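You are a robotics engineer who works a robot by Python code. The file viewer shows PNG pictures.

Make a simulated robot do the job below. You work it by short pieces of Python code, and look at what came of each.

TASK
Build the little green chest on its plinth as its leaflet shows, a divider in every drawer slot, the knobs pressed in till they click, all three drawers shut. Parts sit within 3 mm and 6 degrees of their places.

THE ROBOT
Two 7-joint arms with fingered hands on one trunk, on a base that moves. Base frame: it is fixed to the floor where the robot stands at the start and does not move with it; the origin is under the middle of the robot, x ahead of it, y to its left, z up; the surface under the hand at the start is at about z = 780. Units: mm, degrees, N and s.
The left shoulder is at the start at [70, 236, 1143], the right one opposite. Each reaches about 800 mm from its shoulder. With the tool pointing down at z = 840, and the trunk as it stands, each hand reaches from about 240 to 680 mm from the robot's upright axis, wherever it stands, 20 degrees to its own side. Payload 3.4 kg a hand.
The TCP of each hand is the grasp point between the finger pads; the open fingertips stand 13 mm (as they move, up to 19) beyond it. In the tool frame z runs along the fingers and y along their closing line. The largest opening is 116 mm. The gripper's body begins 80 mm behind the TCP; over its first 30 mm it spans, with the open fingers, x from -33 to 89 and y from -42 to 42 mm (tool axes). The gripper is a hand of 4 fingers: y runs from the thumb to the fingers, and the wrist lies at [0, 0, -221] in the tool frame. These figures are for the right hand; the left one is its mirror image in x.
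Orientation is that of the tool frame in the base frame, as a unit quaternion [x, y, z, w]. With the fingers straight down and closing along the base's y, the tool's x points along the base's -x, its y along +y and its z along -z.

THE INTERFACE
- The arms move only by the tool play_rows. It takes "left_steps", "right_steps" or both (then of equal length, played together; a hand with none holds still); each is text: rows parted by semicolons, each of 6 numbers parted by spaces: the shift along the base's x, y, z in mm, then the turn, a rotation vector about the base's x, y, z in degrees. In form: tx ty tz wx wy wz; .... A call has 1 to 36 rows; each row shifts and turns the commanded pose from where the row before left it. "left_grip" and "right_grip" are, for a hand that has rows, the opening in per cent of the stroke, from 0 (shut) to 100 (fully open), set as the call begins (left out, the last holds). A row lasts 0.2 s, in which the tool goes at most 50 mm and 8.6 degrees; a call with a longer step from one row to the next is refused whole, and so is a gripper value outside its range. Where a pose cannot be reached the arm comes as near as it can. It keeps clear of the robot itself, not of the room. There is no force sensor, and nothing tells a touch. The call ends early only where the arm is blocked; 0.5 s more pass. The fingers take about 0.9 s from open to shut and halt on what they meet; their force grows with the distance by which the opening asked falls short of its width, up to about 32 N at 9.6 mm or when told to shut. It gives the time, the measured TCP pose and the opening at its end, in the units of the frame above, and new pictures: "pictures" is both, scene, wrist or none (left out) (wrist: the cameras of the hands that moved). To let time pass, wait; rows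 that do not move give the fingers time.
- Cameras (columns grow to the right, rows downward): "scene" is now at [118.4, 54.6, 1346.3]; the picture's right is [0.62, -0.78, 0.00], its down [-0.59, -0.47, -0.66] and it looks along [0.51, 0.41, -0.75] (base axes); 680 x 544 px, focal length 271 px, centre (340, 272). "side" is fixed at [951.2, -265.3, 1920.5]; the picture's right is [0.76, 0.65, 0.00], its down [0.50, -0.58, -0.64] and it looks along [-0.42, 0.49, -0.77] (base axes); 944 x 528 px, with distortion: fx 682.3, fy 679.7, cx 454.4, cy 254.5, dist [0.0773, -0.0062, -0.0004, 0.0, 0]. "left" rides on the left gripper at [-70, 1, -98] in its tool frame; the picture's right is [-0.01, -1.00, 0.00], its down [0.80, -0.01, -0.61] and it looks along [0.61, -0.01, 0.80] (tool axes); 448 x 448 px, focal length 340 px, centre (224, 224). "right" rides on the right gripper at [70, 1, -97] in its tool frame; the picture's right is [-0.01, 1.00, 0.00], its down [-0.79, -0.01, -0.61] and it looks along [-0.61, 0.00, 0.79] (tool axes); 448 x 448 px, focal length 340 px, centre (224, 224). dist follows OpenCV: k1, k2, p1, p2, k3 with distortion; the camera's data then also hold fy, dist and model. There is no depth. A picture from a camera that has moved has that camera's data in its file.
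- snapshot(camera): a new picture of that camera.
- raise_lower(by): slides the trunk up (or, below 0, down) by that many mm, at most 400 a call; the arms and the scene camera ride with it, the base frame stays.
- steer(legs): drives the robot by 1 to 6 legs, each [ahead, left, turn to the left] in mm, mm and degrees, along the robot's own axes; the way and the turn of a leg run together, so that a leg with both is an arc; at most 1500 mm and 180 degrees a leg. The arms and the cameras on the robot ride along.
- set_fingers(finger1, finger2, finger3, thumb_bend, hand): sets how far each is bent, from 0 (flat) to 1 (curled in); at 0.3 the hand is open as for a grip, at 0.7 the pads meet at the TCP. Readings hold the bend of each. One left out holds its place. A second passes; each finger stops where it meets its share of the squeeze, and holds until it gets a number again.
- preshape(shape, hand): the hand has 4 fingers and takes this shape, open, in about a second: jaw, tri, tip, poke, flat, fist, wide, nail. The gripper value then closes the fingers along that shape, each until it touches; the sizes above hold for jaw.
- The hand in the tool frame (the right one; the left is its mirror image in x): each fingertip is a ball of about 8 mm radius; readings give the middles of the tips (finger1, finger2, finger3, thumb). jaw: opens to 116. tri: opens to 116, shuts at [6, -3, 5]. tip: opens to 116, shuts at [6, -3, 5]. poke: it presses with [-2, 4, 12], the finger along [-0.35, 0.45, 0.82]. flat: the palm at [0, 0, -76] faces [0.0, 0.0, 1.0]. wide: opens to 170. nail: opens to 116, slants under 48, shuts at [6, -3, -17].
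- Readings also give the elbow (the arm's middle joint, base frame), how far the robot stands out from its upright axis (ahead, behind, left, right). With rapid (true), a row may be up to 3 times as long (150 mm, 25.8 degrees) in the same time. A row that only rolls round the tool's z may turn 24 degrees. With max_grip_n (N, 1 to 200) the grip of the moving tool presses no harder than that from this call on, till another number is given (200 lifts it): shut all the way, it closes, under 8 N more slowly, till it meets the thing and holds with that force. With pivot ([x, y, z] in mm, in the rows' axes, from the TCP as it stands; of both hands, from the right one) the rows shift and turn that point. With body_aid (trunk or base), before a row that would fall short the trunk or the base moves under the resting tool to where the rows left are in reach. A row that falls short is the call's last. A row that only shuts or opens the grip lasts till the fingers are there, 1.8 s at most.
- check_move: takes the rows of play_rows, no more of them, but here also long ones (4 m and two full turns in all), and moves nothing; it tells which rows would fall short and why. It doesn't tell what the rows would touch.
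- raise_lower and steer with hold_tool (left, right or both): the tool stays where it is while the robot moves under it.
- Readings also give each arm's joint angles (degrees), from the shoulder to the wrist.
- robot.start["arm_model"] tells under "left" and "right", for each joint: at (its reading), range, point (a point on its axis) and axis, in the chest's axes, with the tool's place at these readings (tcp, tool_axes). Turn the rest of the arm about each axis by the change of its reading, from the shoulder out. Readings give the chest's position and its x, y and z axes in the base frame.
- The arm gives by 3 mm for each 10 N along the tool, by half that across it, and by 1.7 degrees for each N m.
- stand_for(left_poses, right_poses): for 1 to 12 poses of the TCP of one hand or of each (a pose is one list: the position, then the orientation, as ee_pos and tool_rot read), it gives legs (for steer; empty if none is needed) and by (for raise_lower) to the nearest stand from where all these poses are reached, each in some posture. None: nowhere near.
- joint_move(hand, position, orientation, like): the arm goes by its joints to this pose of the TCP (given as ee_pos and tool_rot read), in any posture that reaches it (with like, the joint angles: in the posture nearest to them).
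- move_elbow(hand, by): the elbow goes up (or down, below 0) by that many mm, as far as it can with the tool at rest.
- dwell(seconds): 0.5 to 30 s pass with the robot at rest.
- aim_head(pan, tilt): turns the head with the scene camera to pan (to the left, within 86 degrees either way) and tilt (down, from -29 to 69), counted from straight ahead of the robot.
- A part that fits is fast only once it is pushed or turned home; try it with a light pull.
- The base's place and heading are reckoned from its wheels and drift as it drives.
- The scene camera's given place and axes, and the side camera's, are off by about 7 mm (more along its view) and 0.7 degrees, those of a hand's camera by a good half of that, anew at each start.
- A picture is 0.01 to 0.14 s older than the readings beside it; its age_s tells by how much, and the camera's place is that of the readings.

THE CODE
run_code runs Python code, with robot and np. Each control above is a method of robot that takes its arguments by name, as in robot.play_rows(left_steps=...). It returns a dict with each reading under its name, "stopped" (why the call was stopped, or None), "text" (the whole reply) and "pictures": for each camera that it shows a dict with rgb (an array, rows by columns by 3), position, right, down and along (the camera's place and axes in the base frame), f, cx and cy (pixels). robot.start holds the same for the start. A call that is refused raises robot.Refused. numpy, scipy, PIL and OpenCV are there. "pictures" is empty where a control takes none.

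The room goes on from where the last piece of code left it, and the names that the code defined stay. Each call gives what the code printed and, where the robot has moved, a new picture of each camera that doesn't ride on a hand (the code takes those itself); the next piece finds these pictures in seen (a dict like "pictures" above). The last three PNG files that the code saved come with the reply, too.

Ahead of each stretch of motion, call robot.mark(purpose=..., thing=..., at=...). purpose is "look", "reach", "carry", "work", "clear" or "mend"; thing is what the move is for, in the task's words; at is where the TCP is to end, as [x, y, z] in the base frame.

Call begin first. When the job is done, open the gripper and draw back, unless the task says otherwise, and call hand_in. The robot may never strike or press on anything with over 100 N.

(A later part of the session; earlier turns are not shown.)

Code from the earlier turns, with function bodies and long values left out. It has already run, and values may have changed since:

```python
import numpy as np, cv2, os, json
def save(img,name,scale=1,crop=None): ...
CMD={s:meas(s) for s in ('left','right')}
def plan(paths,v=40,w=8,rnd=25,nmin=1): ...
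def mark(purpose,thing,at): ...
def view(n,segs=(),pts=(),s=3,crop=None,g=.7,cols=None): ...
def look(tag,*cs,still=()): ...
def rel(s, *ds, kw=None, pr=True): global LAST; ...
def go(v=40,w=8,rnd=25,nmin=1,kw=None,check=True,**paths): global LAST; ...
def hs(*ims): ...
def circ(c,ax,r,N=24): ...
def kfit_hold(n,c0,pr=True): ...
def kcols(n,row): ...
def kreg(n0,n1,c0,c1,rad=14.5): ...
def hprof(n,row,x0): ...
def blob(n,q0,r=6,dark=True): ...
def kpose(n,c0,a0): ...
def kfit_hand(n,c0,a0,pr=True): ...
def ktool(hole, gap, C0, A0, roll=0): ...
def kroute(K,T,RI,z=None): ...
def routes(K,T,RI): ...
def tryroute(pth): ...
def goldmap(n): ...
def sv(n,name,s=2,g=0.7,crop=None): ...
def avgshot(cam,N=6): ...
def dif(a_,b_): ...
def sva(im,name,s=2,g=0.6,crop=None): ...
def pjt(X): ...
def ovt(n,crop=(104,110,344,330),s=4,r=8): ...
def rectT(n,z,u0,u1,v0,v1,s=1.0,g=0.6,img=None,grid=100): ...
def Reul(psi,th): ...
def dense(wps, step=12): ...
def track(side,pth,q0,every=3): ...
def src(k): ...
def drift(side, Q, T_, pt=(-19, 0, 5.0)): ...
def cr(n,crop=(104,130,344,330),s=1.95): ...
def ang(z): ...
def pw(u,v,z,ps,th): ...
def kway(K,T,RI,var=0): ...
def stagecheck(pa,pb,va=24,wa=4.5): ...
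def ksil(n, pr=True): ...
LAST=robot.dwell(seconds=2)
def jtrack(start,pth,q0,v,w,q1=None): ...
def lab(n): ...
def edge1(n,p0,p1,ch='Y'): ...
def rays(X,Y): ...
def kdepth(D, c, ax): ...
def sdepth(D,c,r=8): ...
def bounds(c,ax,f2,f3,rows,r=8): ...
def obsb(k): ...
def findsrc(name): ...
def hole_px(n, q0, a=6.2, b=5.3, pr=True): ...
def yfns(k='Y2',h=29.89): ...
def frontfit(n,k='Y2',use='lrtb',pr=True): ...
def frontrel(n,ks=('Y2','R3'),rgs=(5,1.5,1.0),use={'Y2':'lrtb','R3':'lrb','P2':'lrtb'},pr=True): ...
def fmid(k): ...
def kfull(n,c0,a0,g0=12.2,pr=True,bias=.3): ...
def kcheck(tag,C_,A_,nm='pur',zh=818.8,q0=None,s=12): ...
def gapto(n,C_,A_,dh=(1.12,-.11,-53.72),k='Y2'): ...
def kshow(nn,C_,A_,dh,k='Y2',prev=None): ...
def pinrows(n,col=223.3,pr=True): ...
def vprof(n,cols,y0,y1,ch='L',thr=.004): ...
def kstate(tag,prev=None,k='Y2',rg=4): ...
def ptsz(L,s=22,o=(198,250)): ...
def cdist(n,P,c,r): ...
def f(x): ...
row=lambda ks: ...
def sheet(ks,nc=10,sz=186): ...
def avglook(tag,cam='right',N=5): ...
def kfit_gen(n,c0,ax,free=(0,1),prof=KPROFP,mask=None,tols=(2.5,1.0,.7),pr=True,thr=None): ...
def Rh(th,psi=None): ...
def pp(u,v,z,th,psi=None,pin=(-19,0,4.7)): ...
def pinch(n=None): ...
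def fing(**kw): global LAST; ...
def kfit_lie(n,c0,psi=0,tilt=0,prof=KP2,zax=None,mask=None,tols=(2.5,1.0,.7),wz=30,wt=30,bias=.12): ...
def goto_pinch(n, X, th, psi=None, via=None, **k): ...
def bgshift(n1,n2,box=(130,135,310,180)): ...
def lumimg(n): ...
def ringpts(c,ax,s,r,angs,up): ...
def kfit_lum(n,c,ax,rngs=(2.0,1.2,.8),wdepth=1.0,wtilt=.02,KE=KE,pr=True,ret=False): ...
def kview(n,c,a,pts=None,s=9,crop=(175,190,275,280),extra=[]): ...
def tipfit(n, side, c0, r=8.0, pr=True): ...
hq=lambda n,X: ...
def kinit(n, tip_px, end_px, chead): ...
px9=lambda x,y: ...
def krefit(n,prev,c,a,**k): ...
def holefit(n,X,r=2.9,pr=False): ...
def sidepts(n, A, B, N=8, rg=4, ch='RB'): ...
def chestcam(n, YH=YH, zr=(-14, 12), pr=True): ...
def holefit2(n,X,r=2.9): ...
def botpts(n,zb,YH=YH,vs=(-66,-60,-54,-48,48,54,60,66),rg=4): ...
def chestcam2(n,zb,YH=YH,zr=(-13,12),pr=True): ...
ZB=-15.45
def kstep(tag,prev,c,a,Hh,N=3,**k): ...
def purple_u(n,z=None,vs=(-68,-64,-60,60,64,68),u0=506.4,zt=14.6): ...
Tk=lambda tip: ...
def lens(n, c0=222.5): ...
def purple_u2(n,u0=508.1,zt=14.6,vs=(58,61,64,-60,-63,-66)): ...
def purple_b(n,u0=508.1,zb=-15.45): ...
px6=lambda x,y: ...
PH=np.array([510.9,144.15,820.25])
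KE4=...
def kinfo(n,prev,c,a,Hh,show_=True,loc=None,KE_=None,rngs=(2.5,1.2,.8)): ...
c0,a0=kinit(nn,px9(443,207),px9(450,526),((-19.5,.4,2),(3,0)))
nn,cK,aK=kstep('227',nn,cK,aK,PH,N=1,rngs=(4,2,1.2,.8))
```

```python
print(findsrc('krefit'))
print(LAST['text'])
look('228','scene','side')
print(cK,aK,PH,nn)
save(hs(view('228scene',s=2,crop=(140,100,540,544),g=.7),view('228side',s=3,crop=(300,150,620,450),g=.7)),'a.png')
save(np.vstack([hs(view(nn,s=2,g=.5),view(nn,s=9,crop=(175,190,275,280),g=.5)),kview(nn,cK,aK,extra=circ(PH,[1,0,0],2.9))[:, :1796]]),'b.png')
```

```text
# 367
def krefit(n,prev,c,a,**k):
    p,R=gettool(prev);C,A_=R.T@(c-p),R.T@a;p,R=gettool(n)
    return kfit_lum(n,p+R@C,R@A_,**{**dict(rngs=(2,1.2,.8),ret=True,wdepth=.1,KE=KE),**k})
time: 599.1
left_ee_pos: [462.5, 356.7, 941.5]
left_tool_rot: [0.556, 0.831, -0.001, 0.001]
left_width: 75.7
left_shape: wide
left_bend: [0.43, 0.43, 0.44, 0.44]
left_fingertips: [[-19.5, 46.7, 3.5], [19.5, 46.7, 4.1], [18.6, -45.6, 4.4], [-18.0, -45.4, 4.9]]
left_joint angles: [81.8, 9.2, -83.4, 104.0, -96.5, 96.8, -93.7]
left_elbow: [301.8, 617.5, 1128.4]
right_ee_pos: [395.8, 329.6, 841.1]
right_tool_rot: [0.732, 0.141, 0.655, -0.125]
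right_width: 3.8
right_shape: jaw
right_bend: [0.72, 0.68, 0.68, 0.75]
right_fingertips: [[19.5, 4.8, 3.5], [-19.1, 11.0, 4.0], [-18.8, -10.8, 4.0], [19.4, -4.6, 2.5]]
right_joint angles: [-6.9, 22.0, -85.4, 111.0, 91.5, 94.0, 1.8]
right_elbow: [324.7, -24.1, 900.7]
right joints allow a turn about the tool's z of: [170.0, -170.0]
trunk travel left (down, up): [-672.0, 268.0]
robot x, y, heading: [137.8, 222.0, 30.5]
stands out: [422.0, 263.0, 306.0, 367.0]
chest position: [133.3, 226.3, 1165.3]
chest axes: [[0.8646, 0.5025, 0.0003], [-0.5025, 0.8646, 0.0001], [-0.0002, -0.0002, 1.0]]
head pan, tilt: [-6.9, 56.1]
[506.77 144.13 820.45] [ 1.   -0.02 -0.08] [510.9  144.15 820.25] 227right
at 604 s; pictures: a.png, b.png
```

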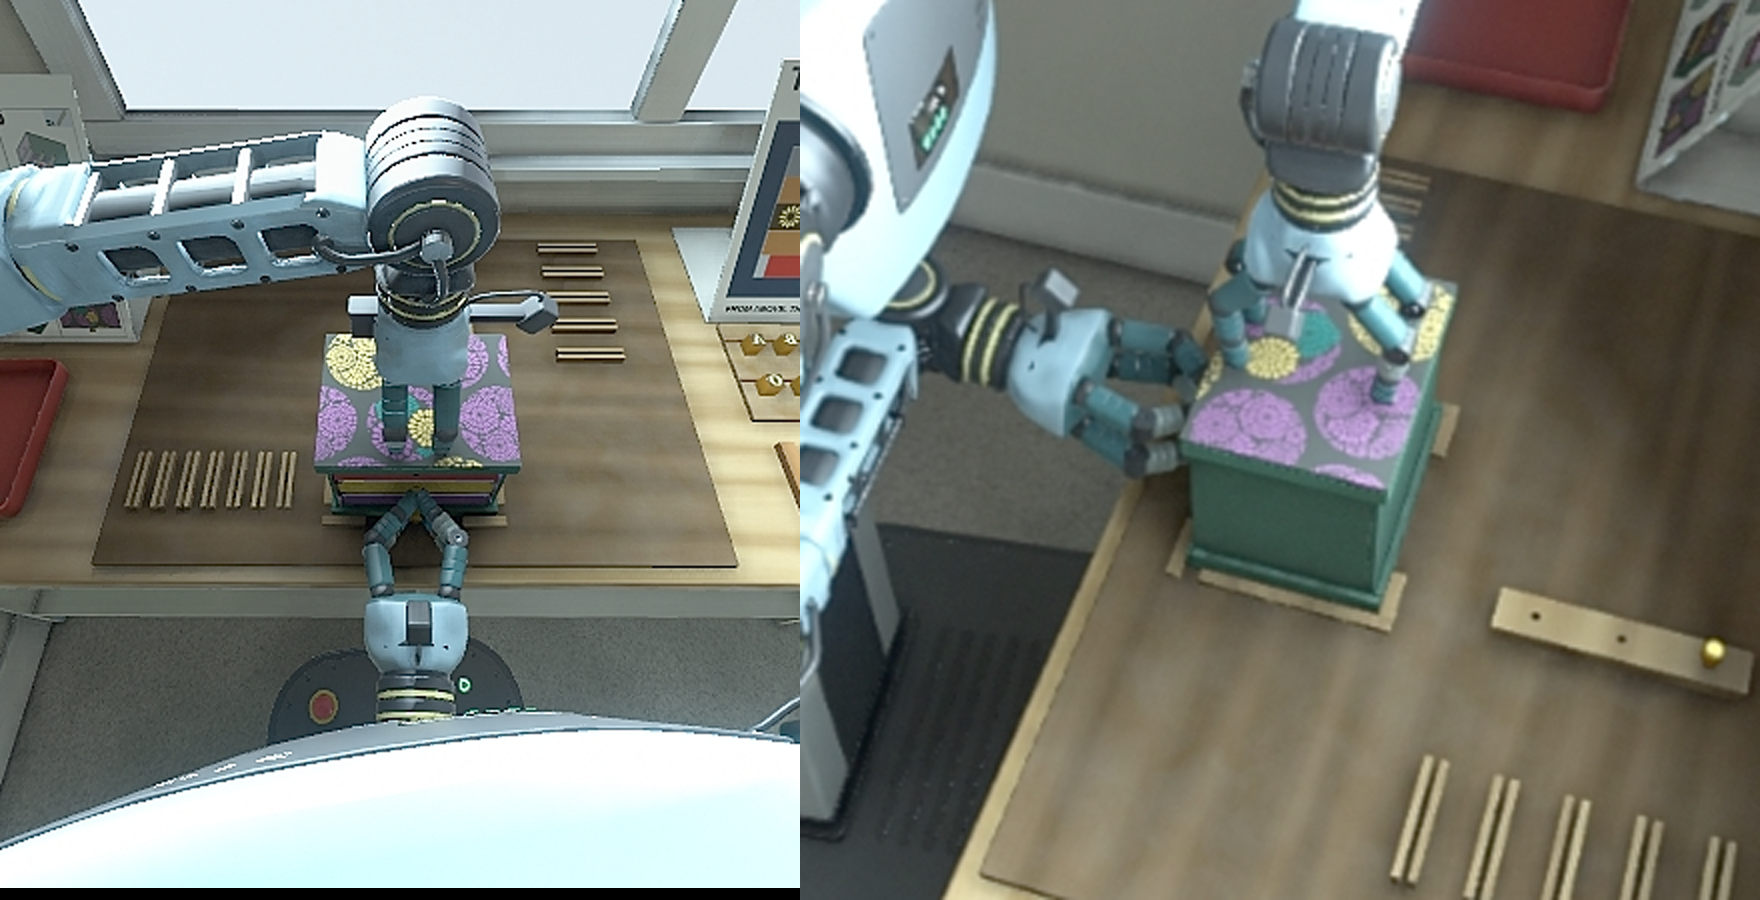

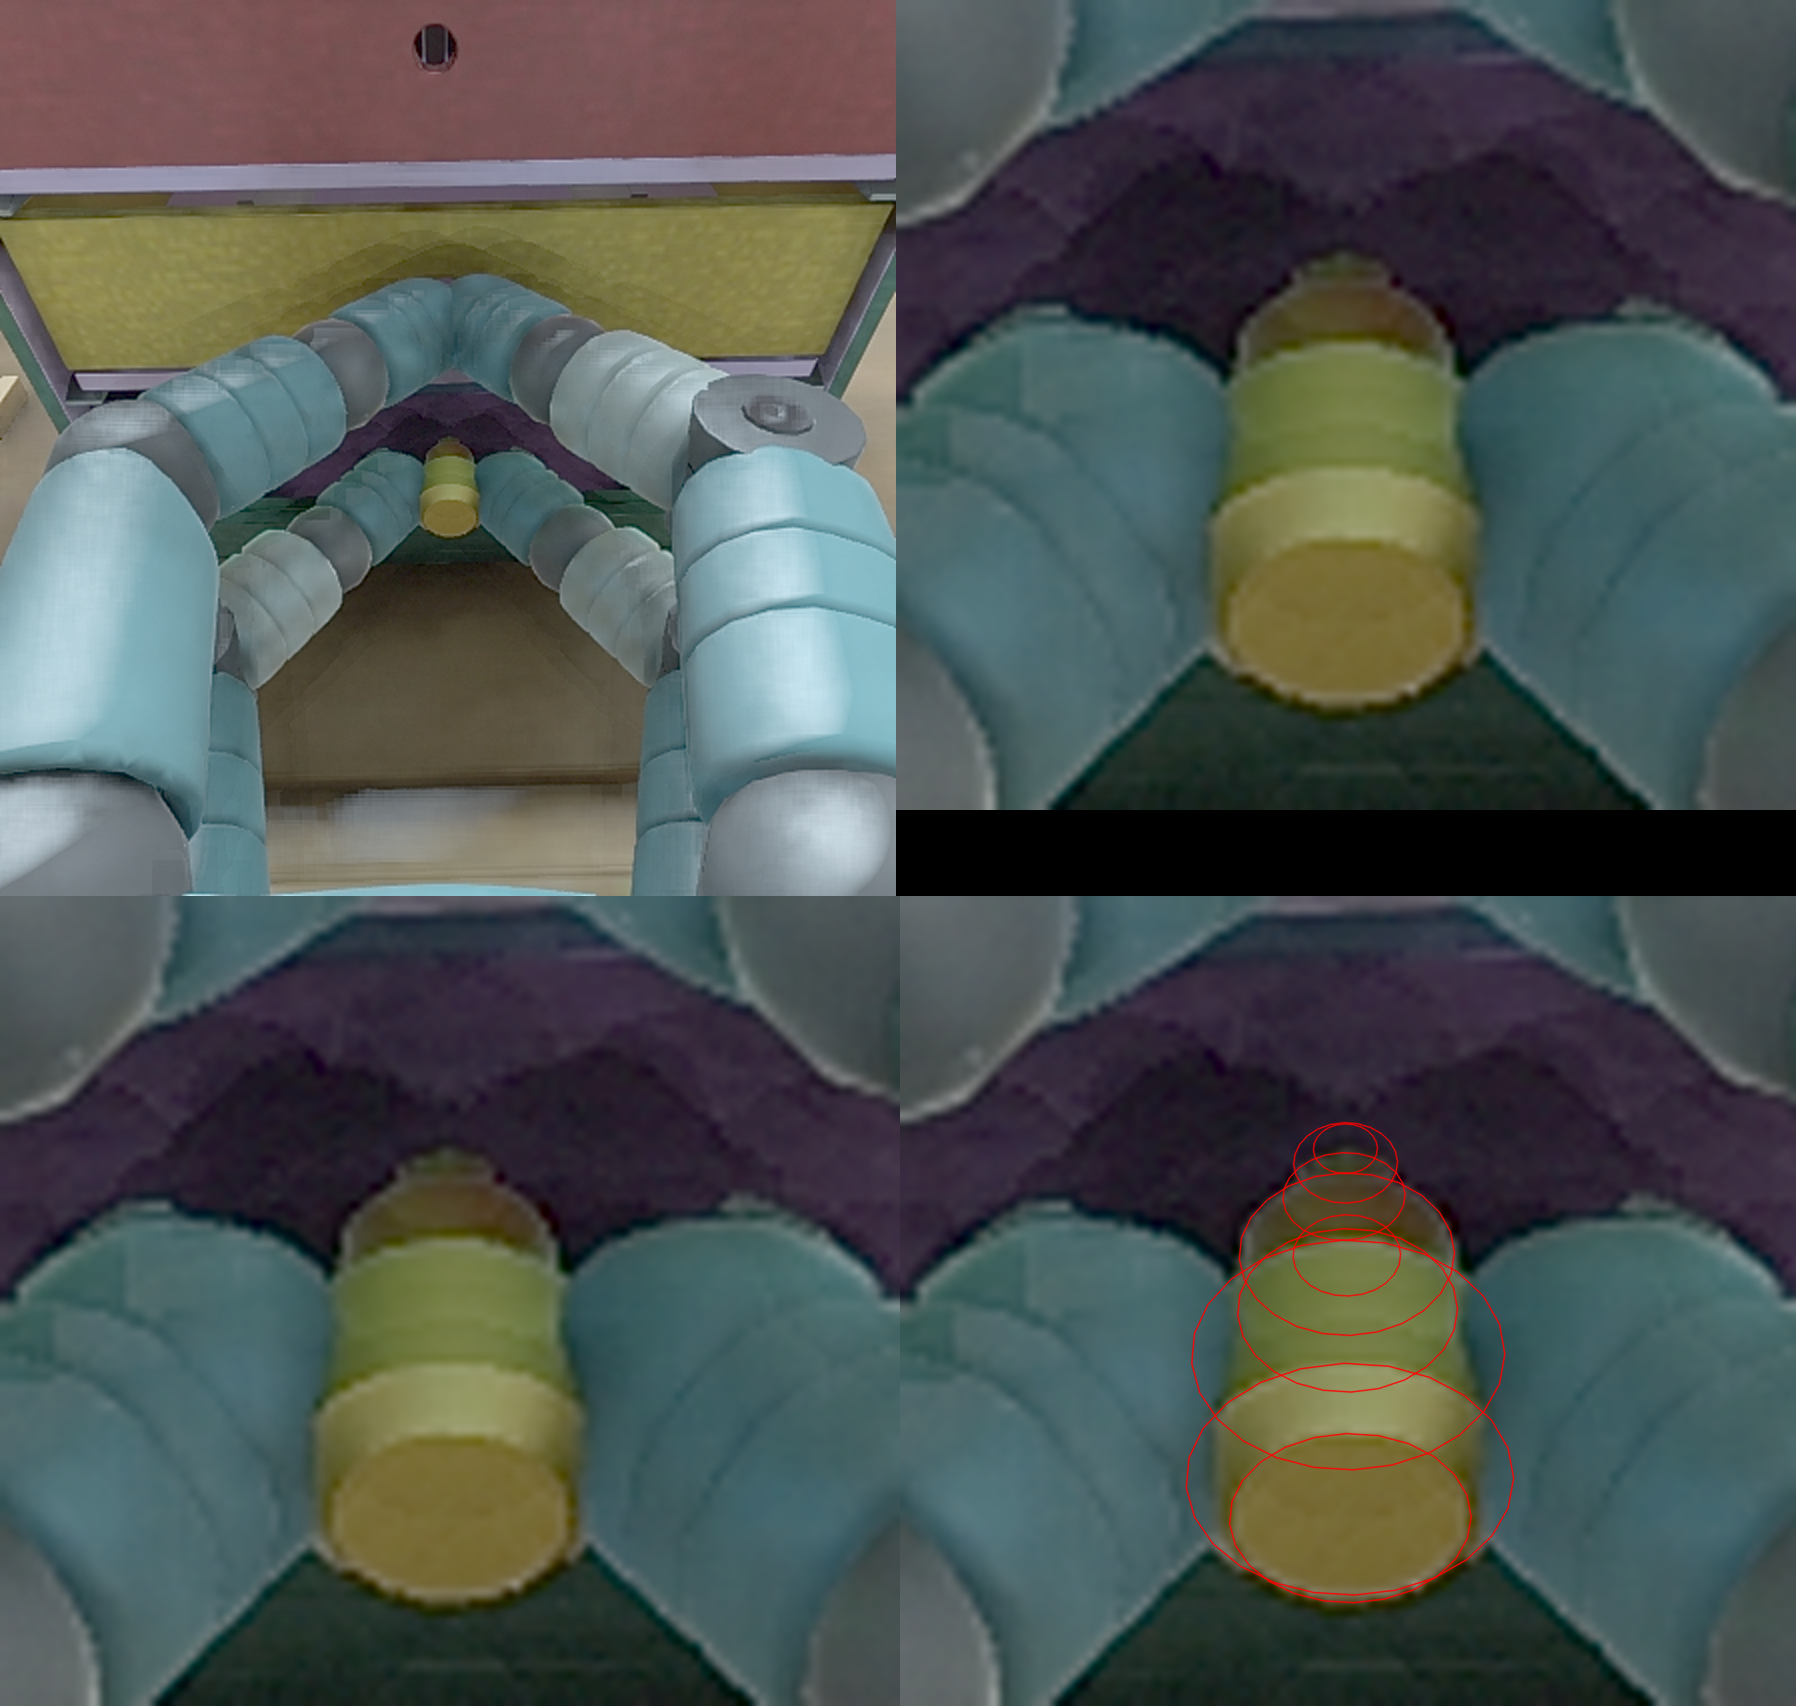

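```python
p,R=CMD['right'];cp=p+R.apply([-19,0,4.7]);zz=R.apply([0,0,1]);print(cp,np.degrees(np.arcsin(-zz[2])),np.degrees(np.arctan2(zz[1],zz[0])))
psi0=np.degrees(np.arctan2(zz[1],zz[0]))
tgt=pp(*(cp+[3.0,0,-1.6]),1.5,psi0)
out,n_,_=plan({'right':[tgt]},v=1.0,w=1.2)
print(n_,robot.check_move(**out)['text'])
mark('work','press the knob into the purple drawer',tgt[0])
go(right=[tgt],v=1.0,w=1.2)
nn,cK,aK=kstep('229',nn,cK,aK,PH)
```

```text
[499.9  144.3  821.67] 6.300000000000007 -1.4
5 every row is in reach
right fingertips at the last pose, as now bent (base frame): [[405.0, 327.0, 857.0], [408.0, 322.0, 819.0], [400.0, 342.0, 819.0], [401.0, 335.0, 857.0]]
right [492.5 144.9 837.6] err [-6.2  0.5 -1.6] rot [0.  0.3 0. ] w 3.9 q [ -5  22 -87 107  88  96   6] 
229right n 37 / 39 rms px 0.16 | tool: head(s=14) [-19.73   0.35   1.33] axis x,y deg [ 5.6 -0.8] | world yaw -0.6 up 3.9 tip [515.36 143.82 819.95]
   pinch [496.91 144.32 819.08] pinch-cmd [-5.99  0.02 -0.99] hole - tip [-4.46  0.33  0.3 ] tips [[-19.1, 11.0, 4.0], [-18.8, -10.8, 4.0]]
at 608 s; pictures: scene, side, b.png
```

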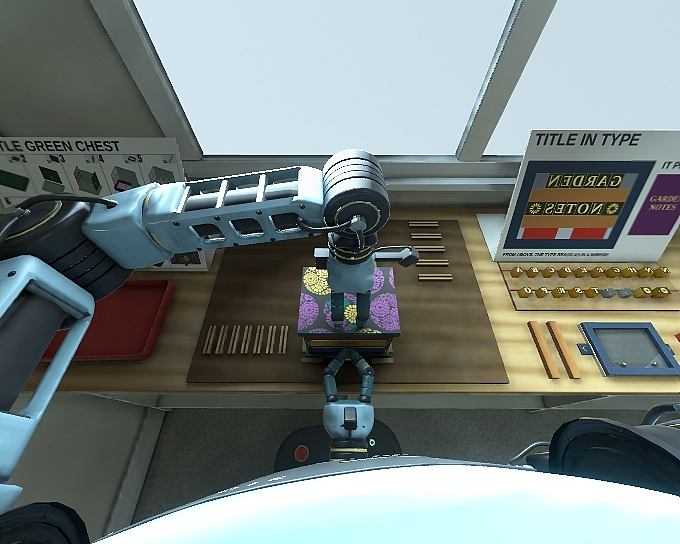

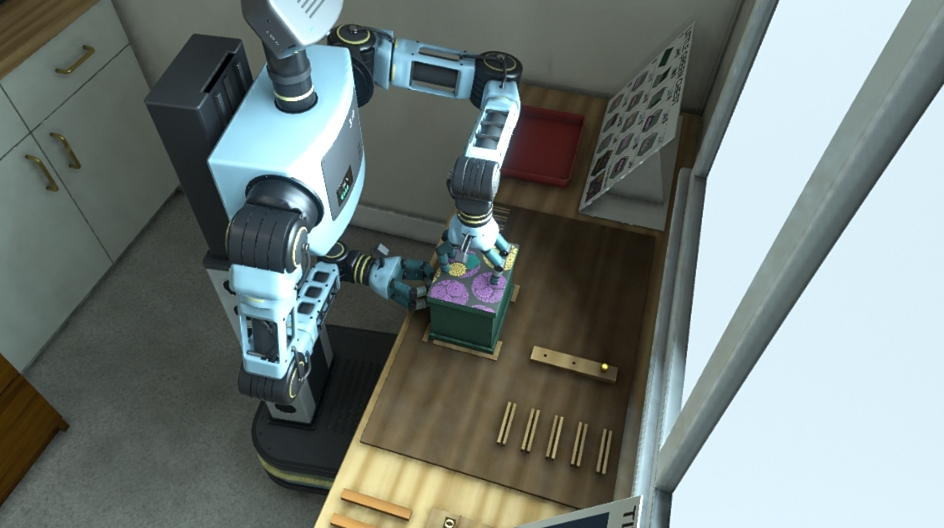

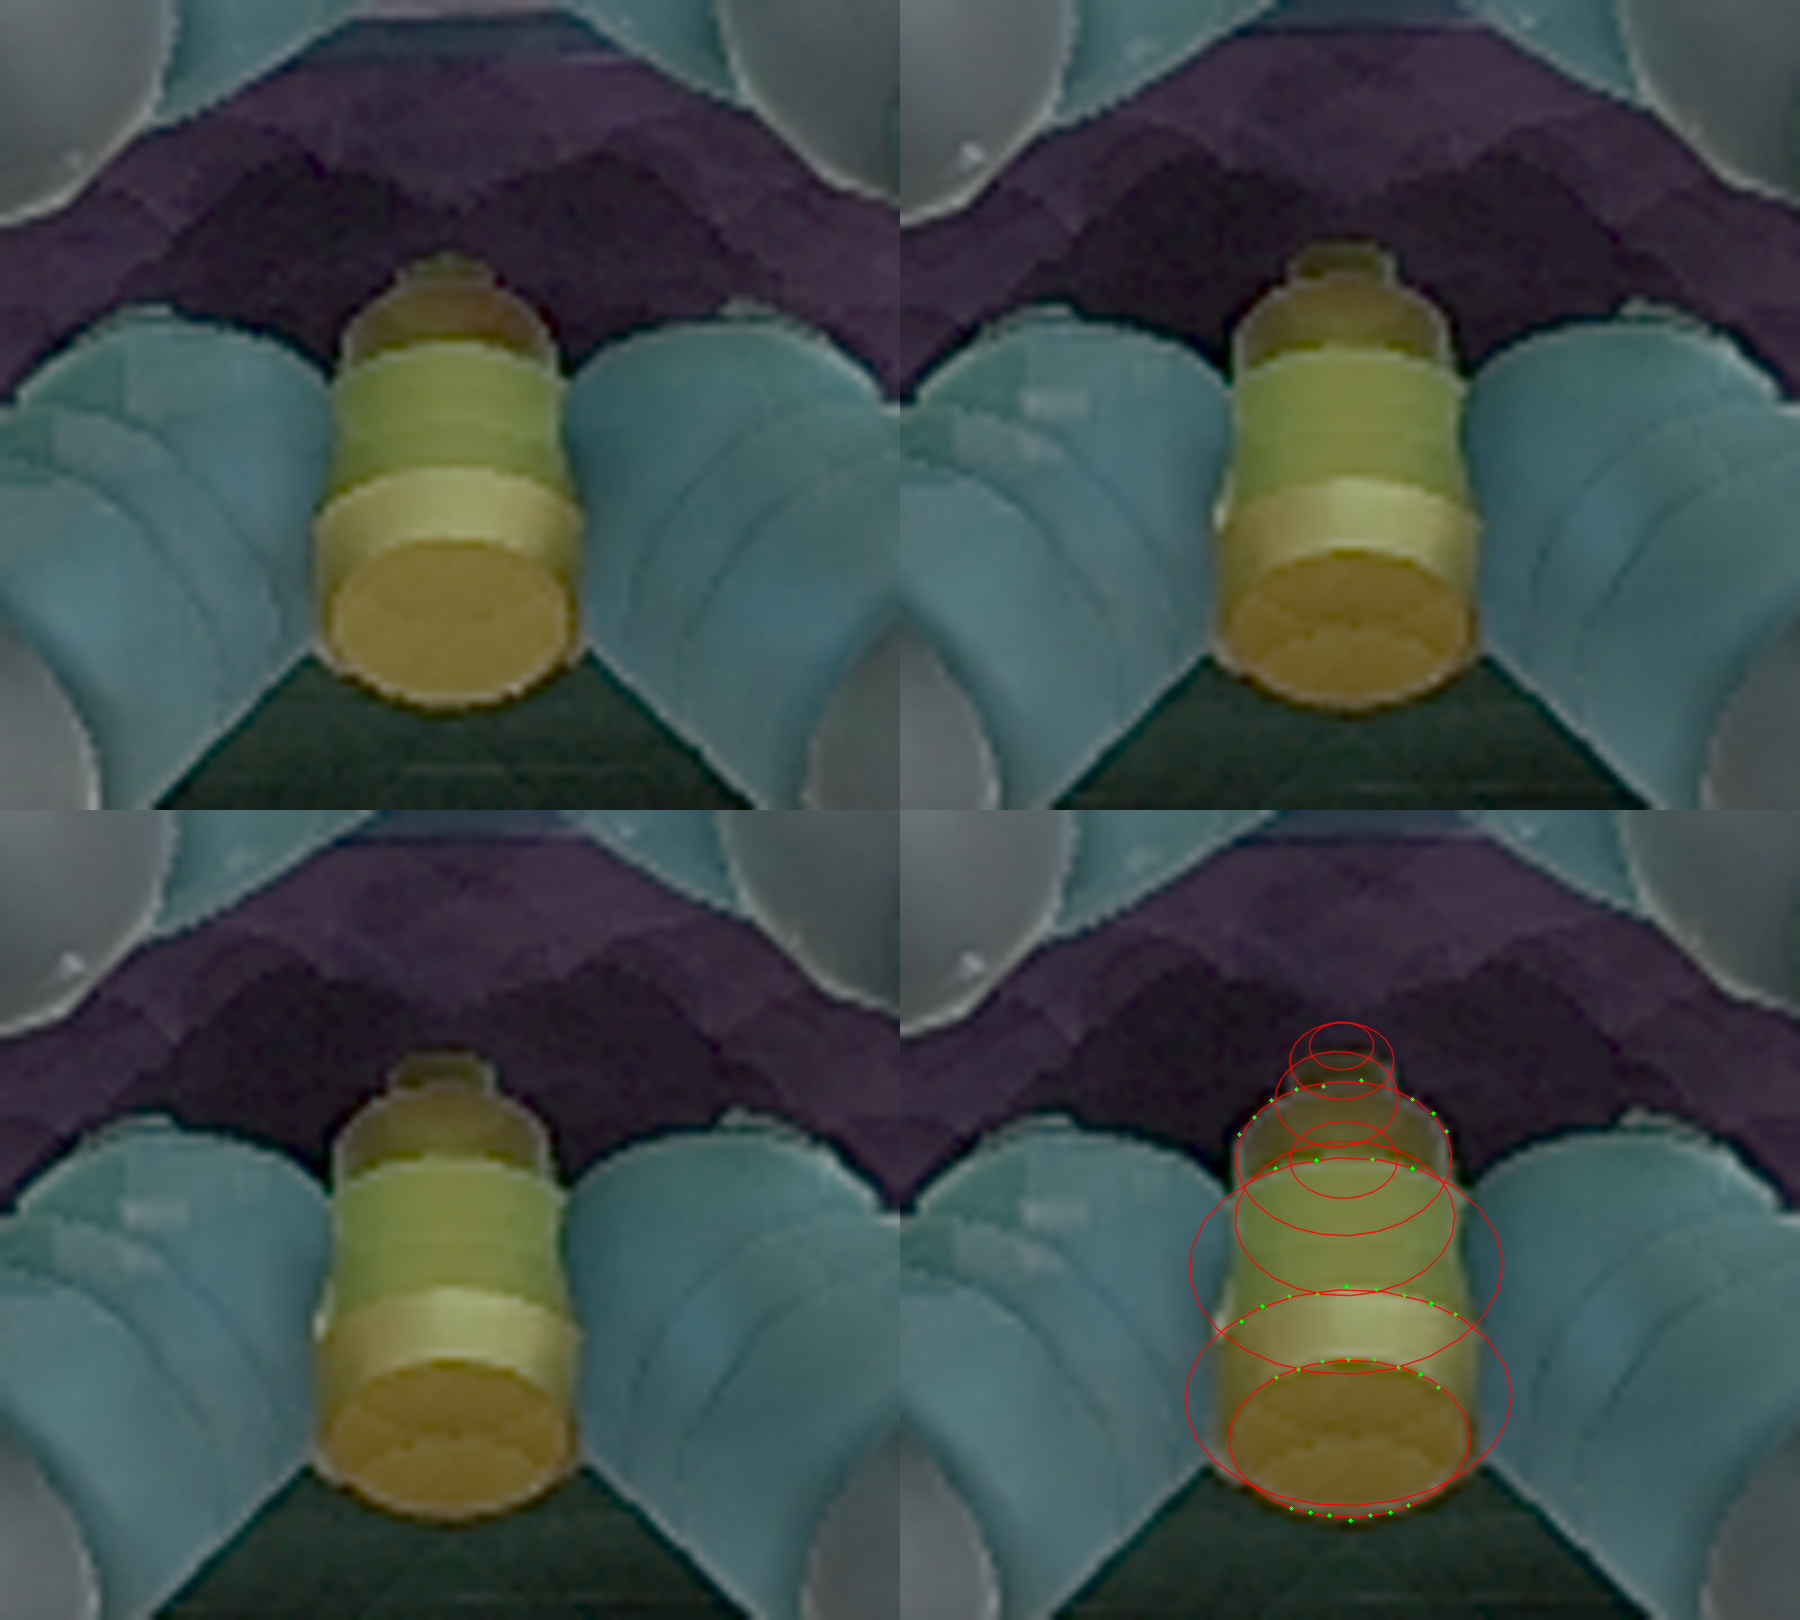

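```python
r=rel('right',(.3,0,.4),(.7,0,.5),(1,0,.2),(1,0,0))
nn,cK,aK=kstep('230',nn,cK,aK,PH)
```

```text
right [496.2 144.7 839.7] err [-5.5  0.3 -0.6] rot [-0.   0.5 -0.1] w 3.9 q [ -5  22 -87 107  89  95   5] 
230right n 39 / 39 rms px 0.18 | tool: head(s=14) [-19.75   0.37   1.36] axis x,y deg [ 3.5 -0.4] | world yaw -1.0 up 1.7 tip [519.15 144.04 819.69]
   pinch [500.63 144.71 819.7 ] pinch-cmd [-5.27  0.41 -1.47] hole - tip [-8.25  0.11  0.56] tips [[-19.1, 11.0, 4.0], [-18.8, -10.8, 4.0]]
at 611 s; pictures: scene, side, b.png
```

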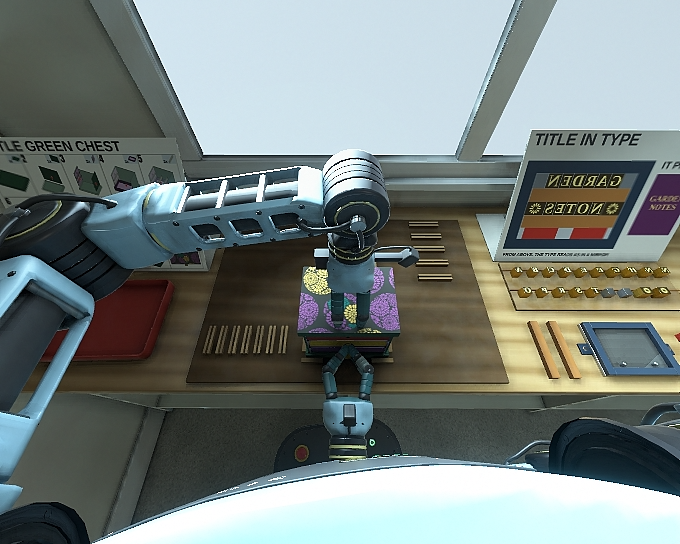

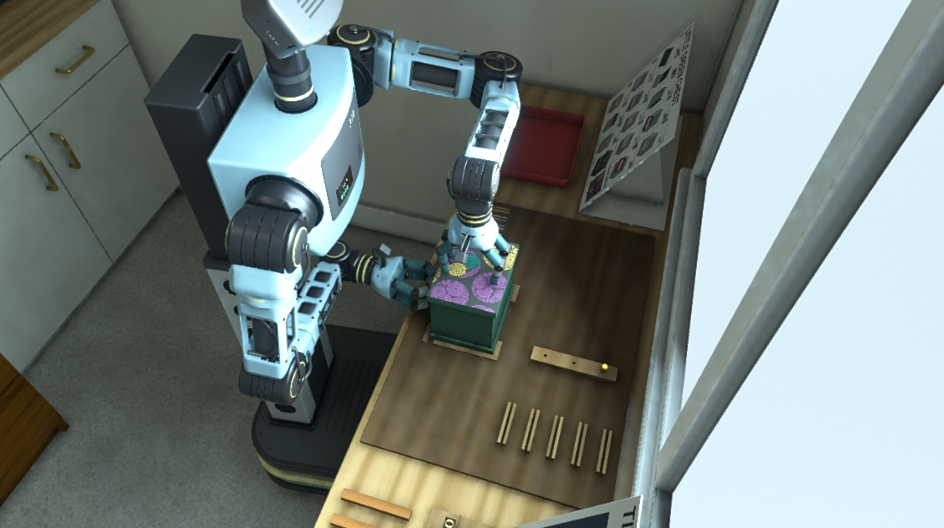

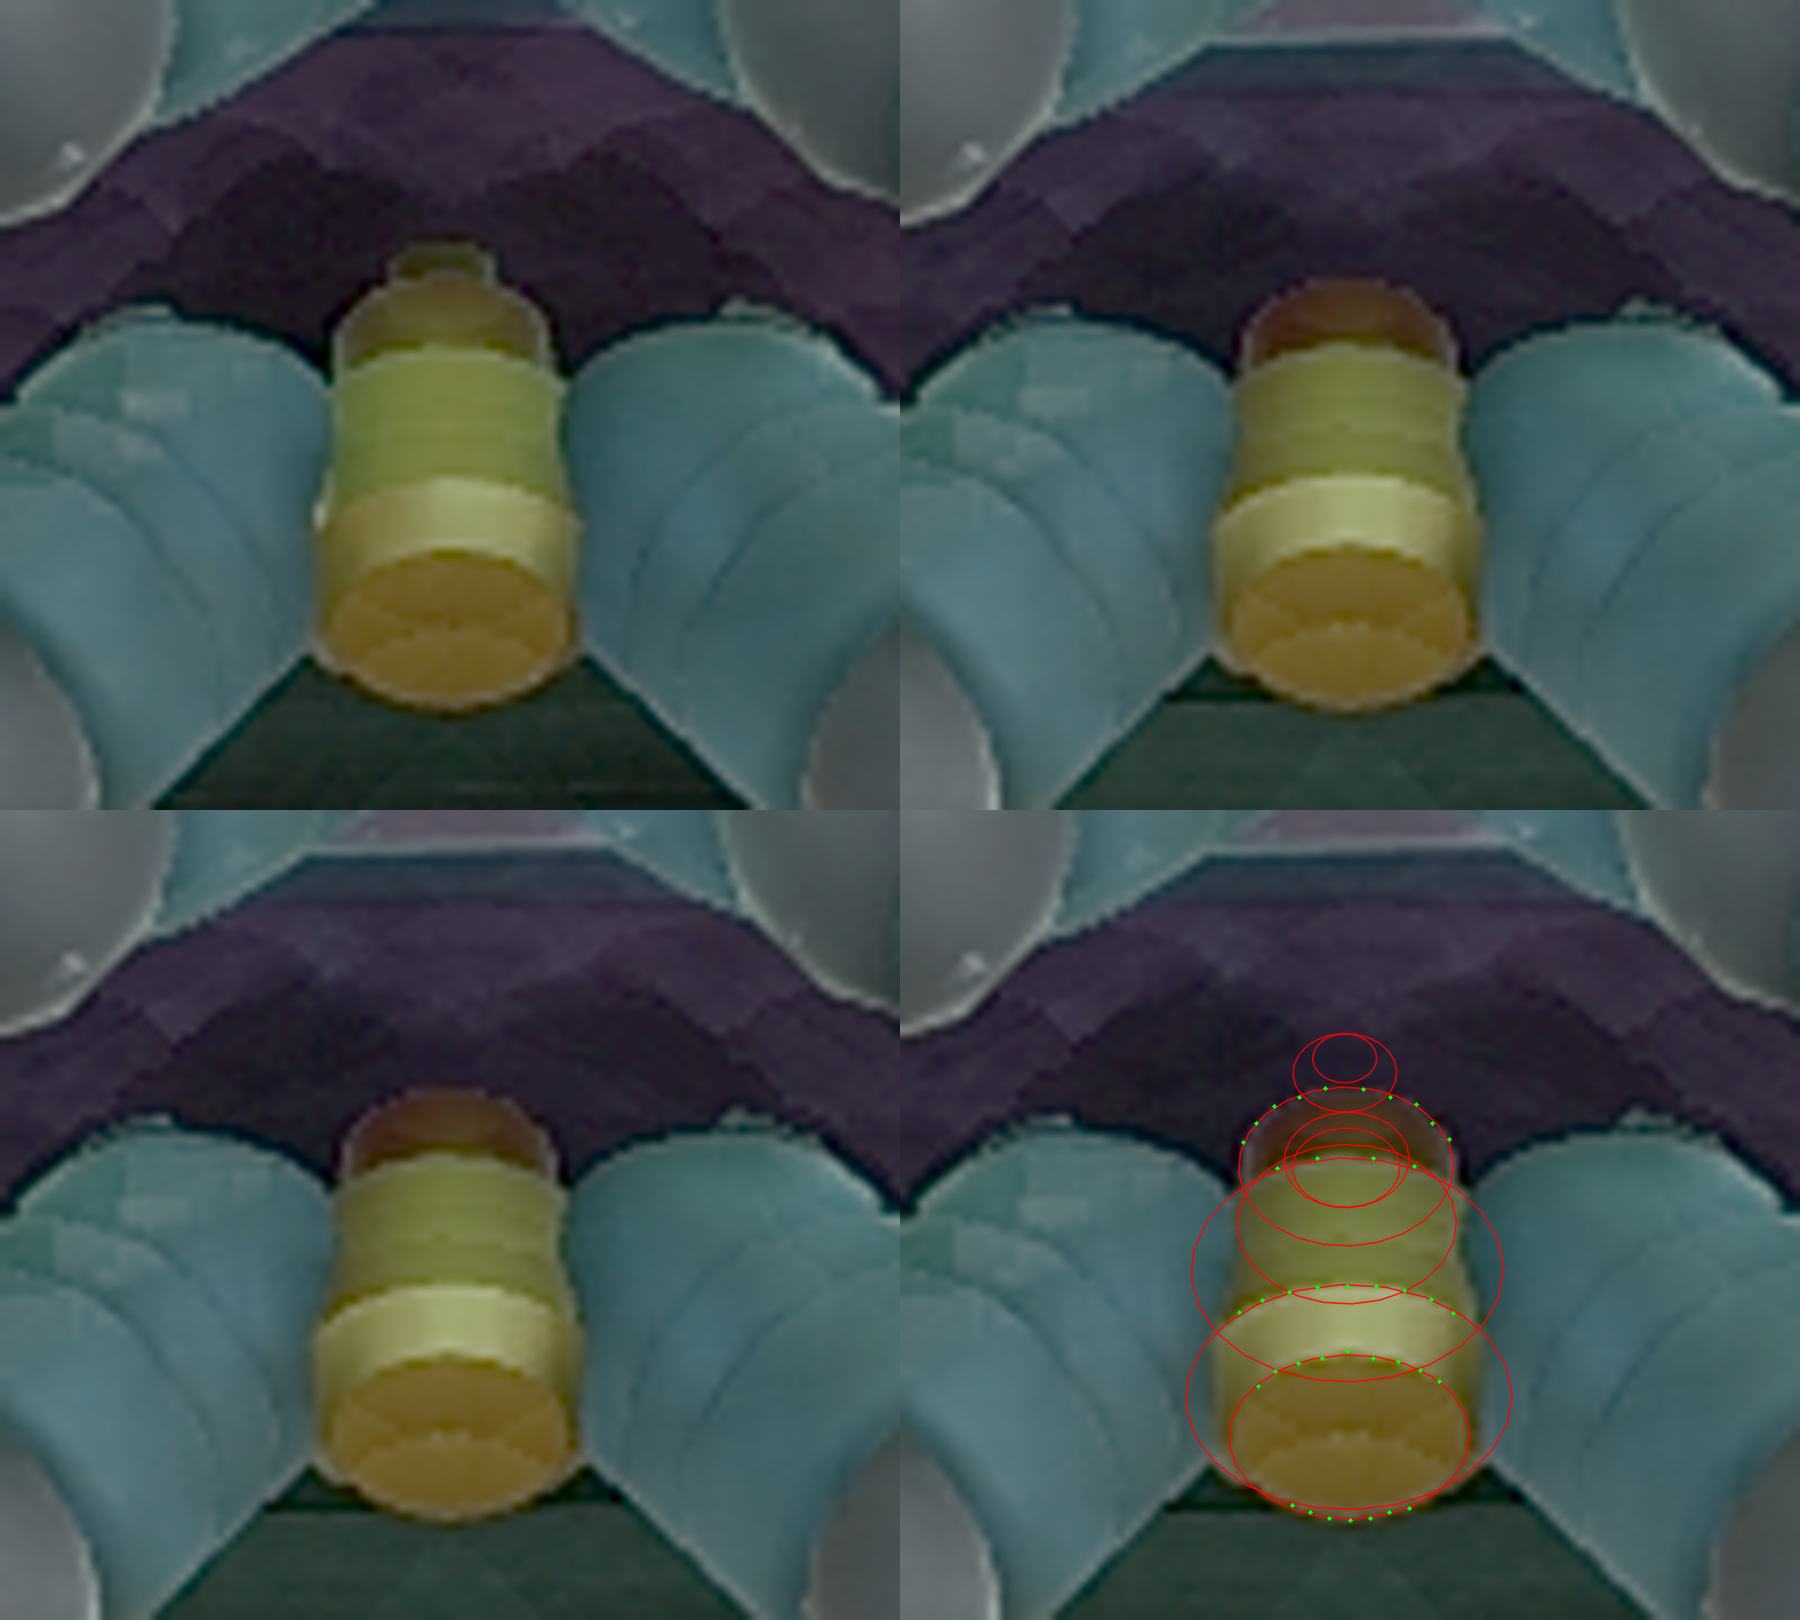

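```python
mark('work','check the purple drawer knob with a light pull',CMD['right'][0]+[-9.5,0,0])
r=rel('right',(.7,0,0),(.8,0,0),(0,0,0),(-1,0,0),(-2,0,-.1),(-2.5,0,-.2),(-2.5,0,-.2),(-2,0,-.1),(-1,0,0))
nn,cK,aK=kstep('231',nn,cK,aK,PH)
save(hs(view('230right',s=2,g=.5),view('231right',s=2,g=.5)),'a.png')
```

```text
right [493.4 145.  838.4] err [ 1.2  0.6 -1.3] rot [-0.1 -0.2 -0.1] w 3.9 q [ -5  22 -87 107  88  96   6] 
231right n 39 / 39 rms px 0.17 | tool: head(s=14) [-19.59   0.44   2.11] axis x,y deg [ 2.7 -1.1] | world yaw -0.4 up 1.4 tip [516.09 142.9  819.6 ]
   pinch [496.81 143.41 819.62] pinch-cmd [ 0.41 -0.89 -0.96] hole - tip [-5.19  1.25  0.65] tips [[-19.1, 11.0, 4.0], [-18.8, -10.8, 4.0]]
at 614 s; pictures: scene, side, b.png, a.png
```

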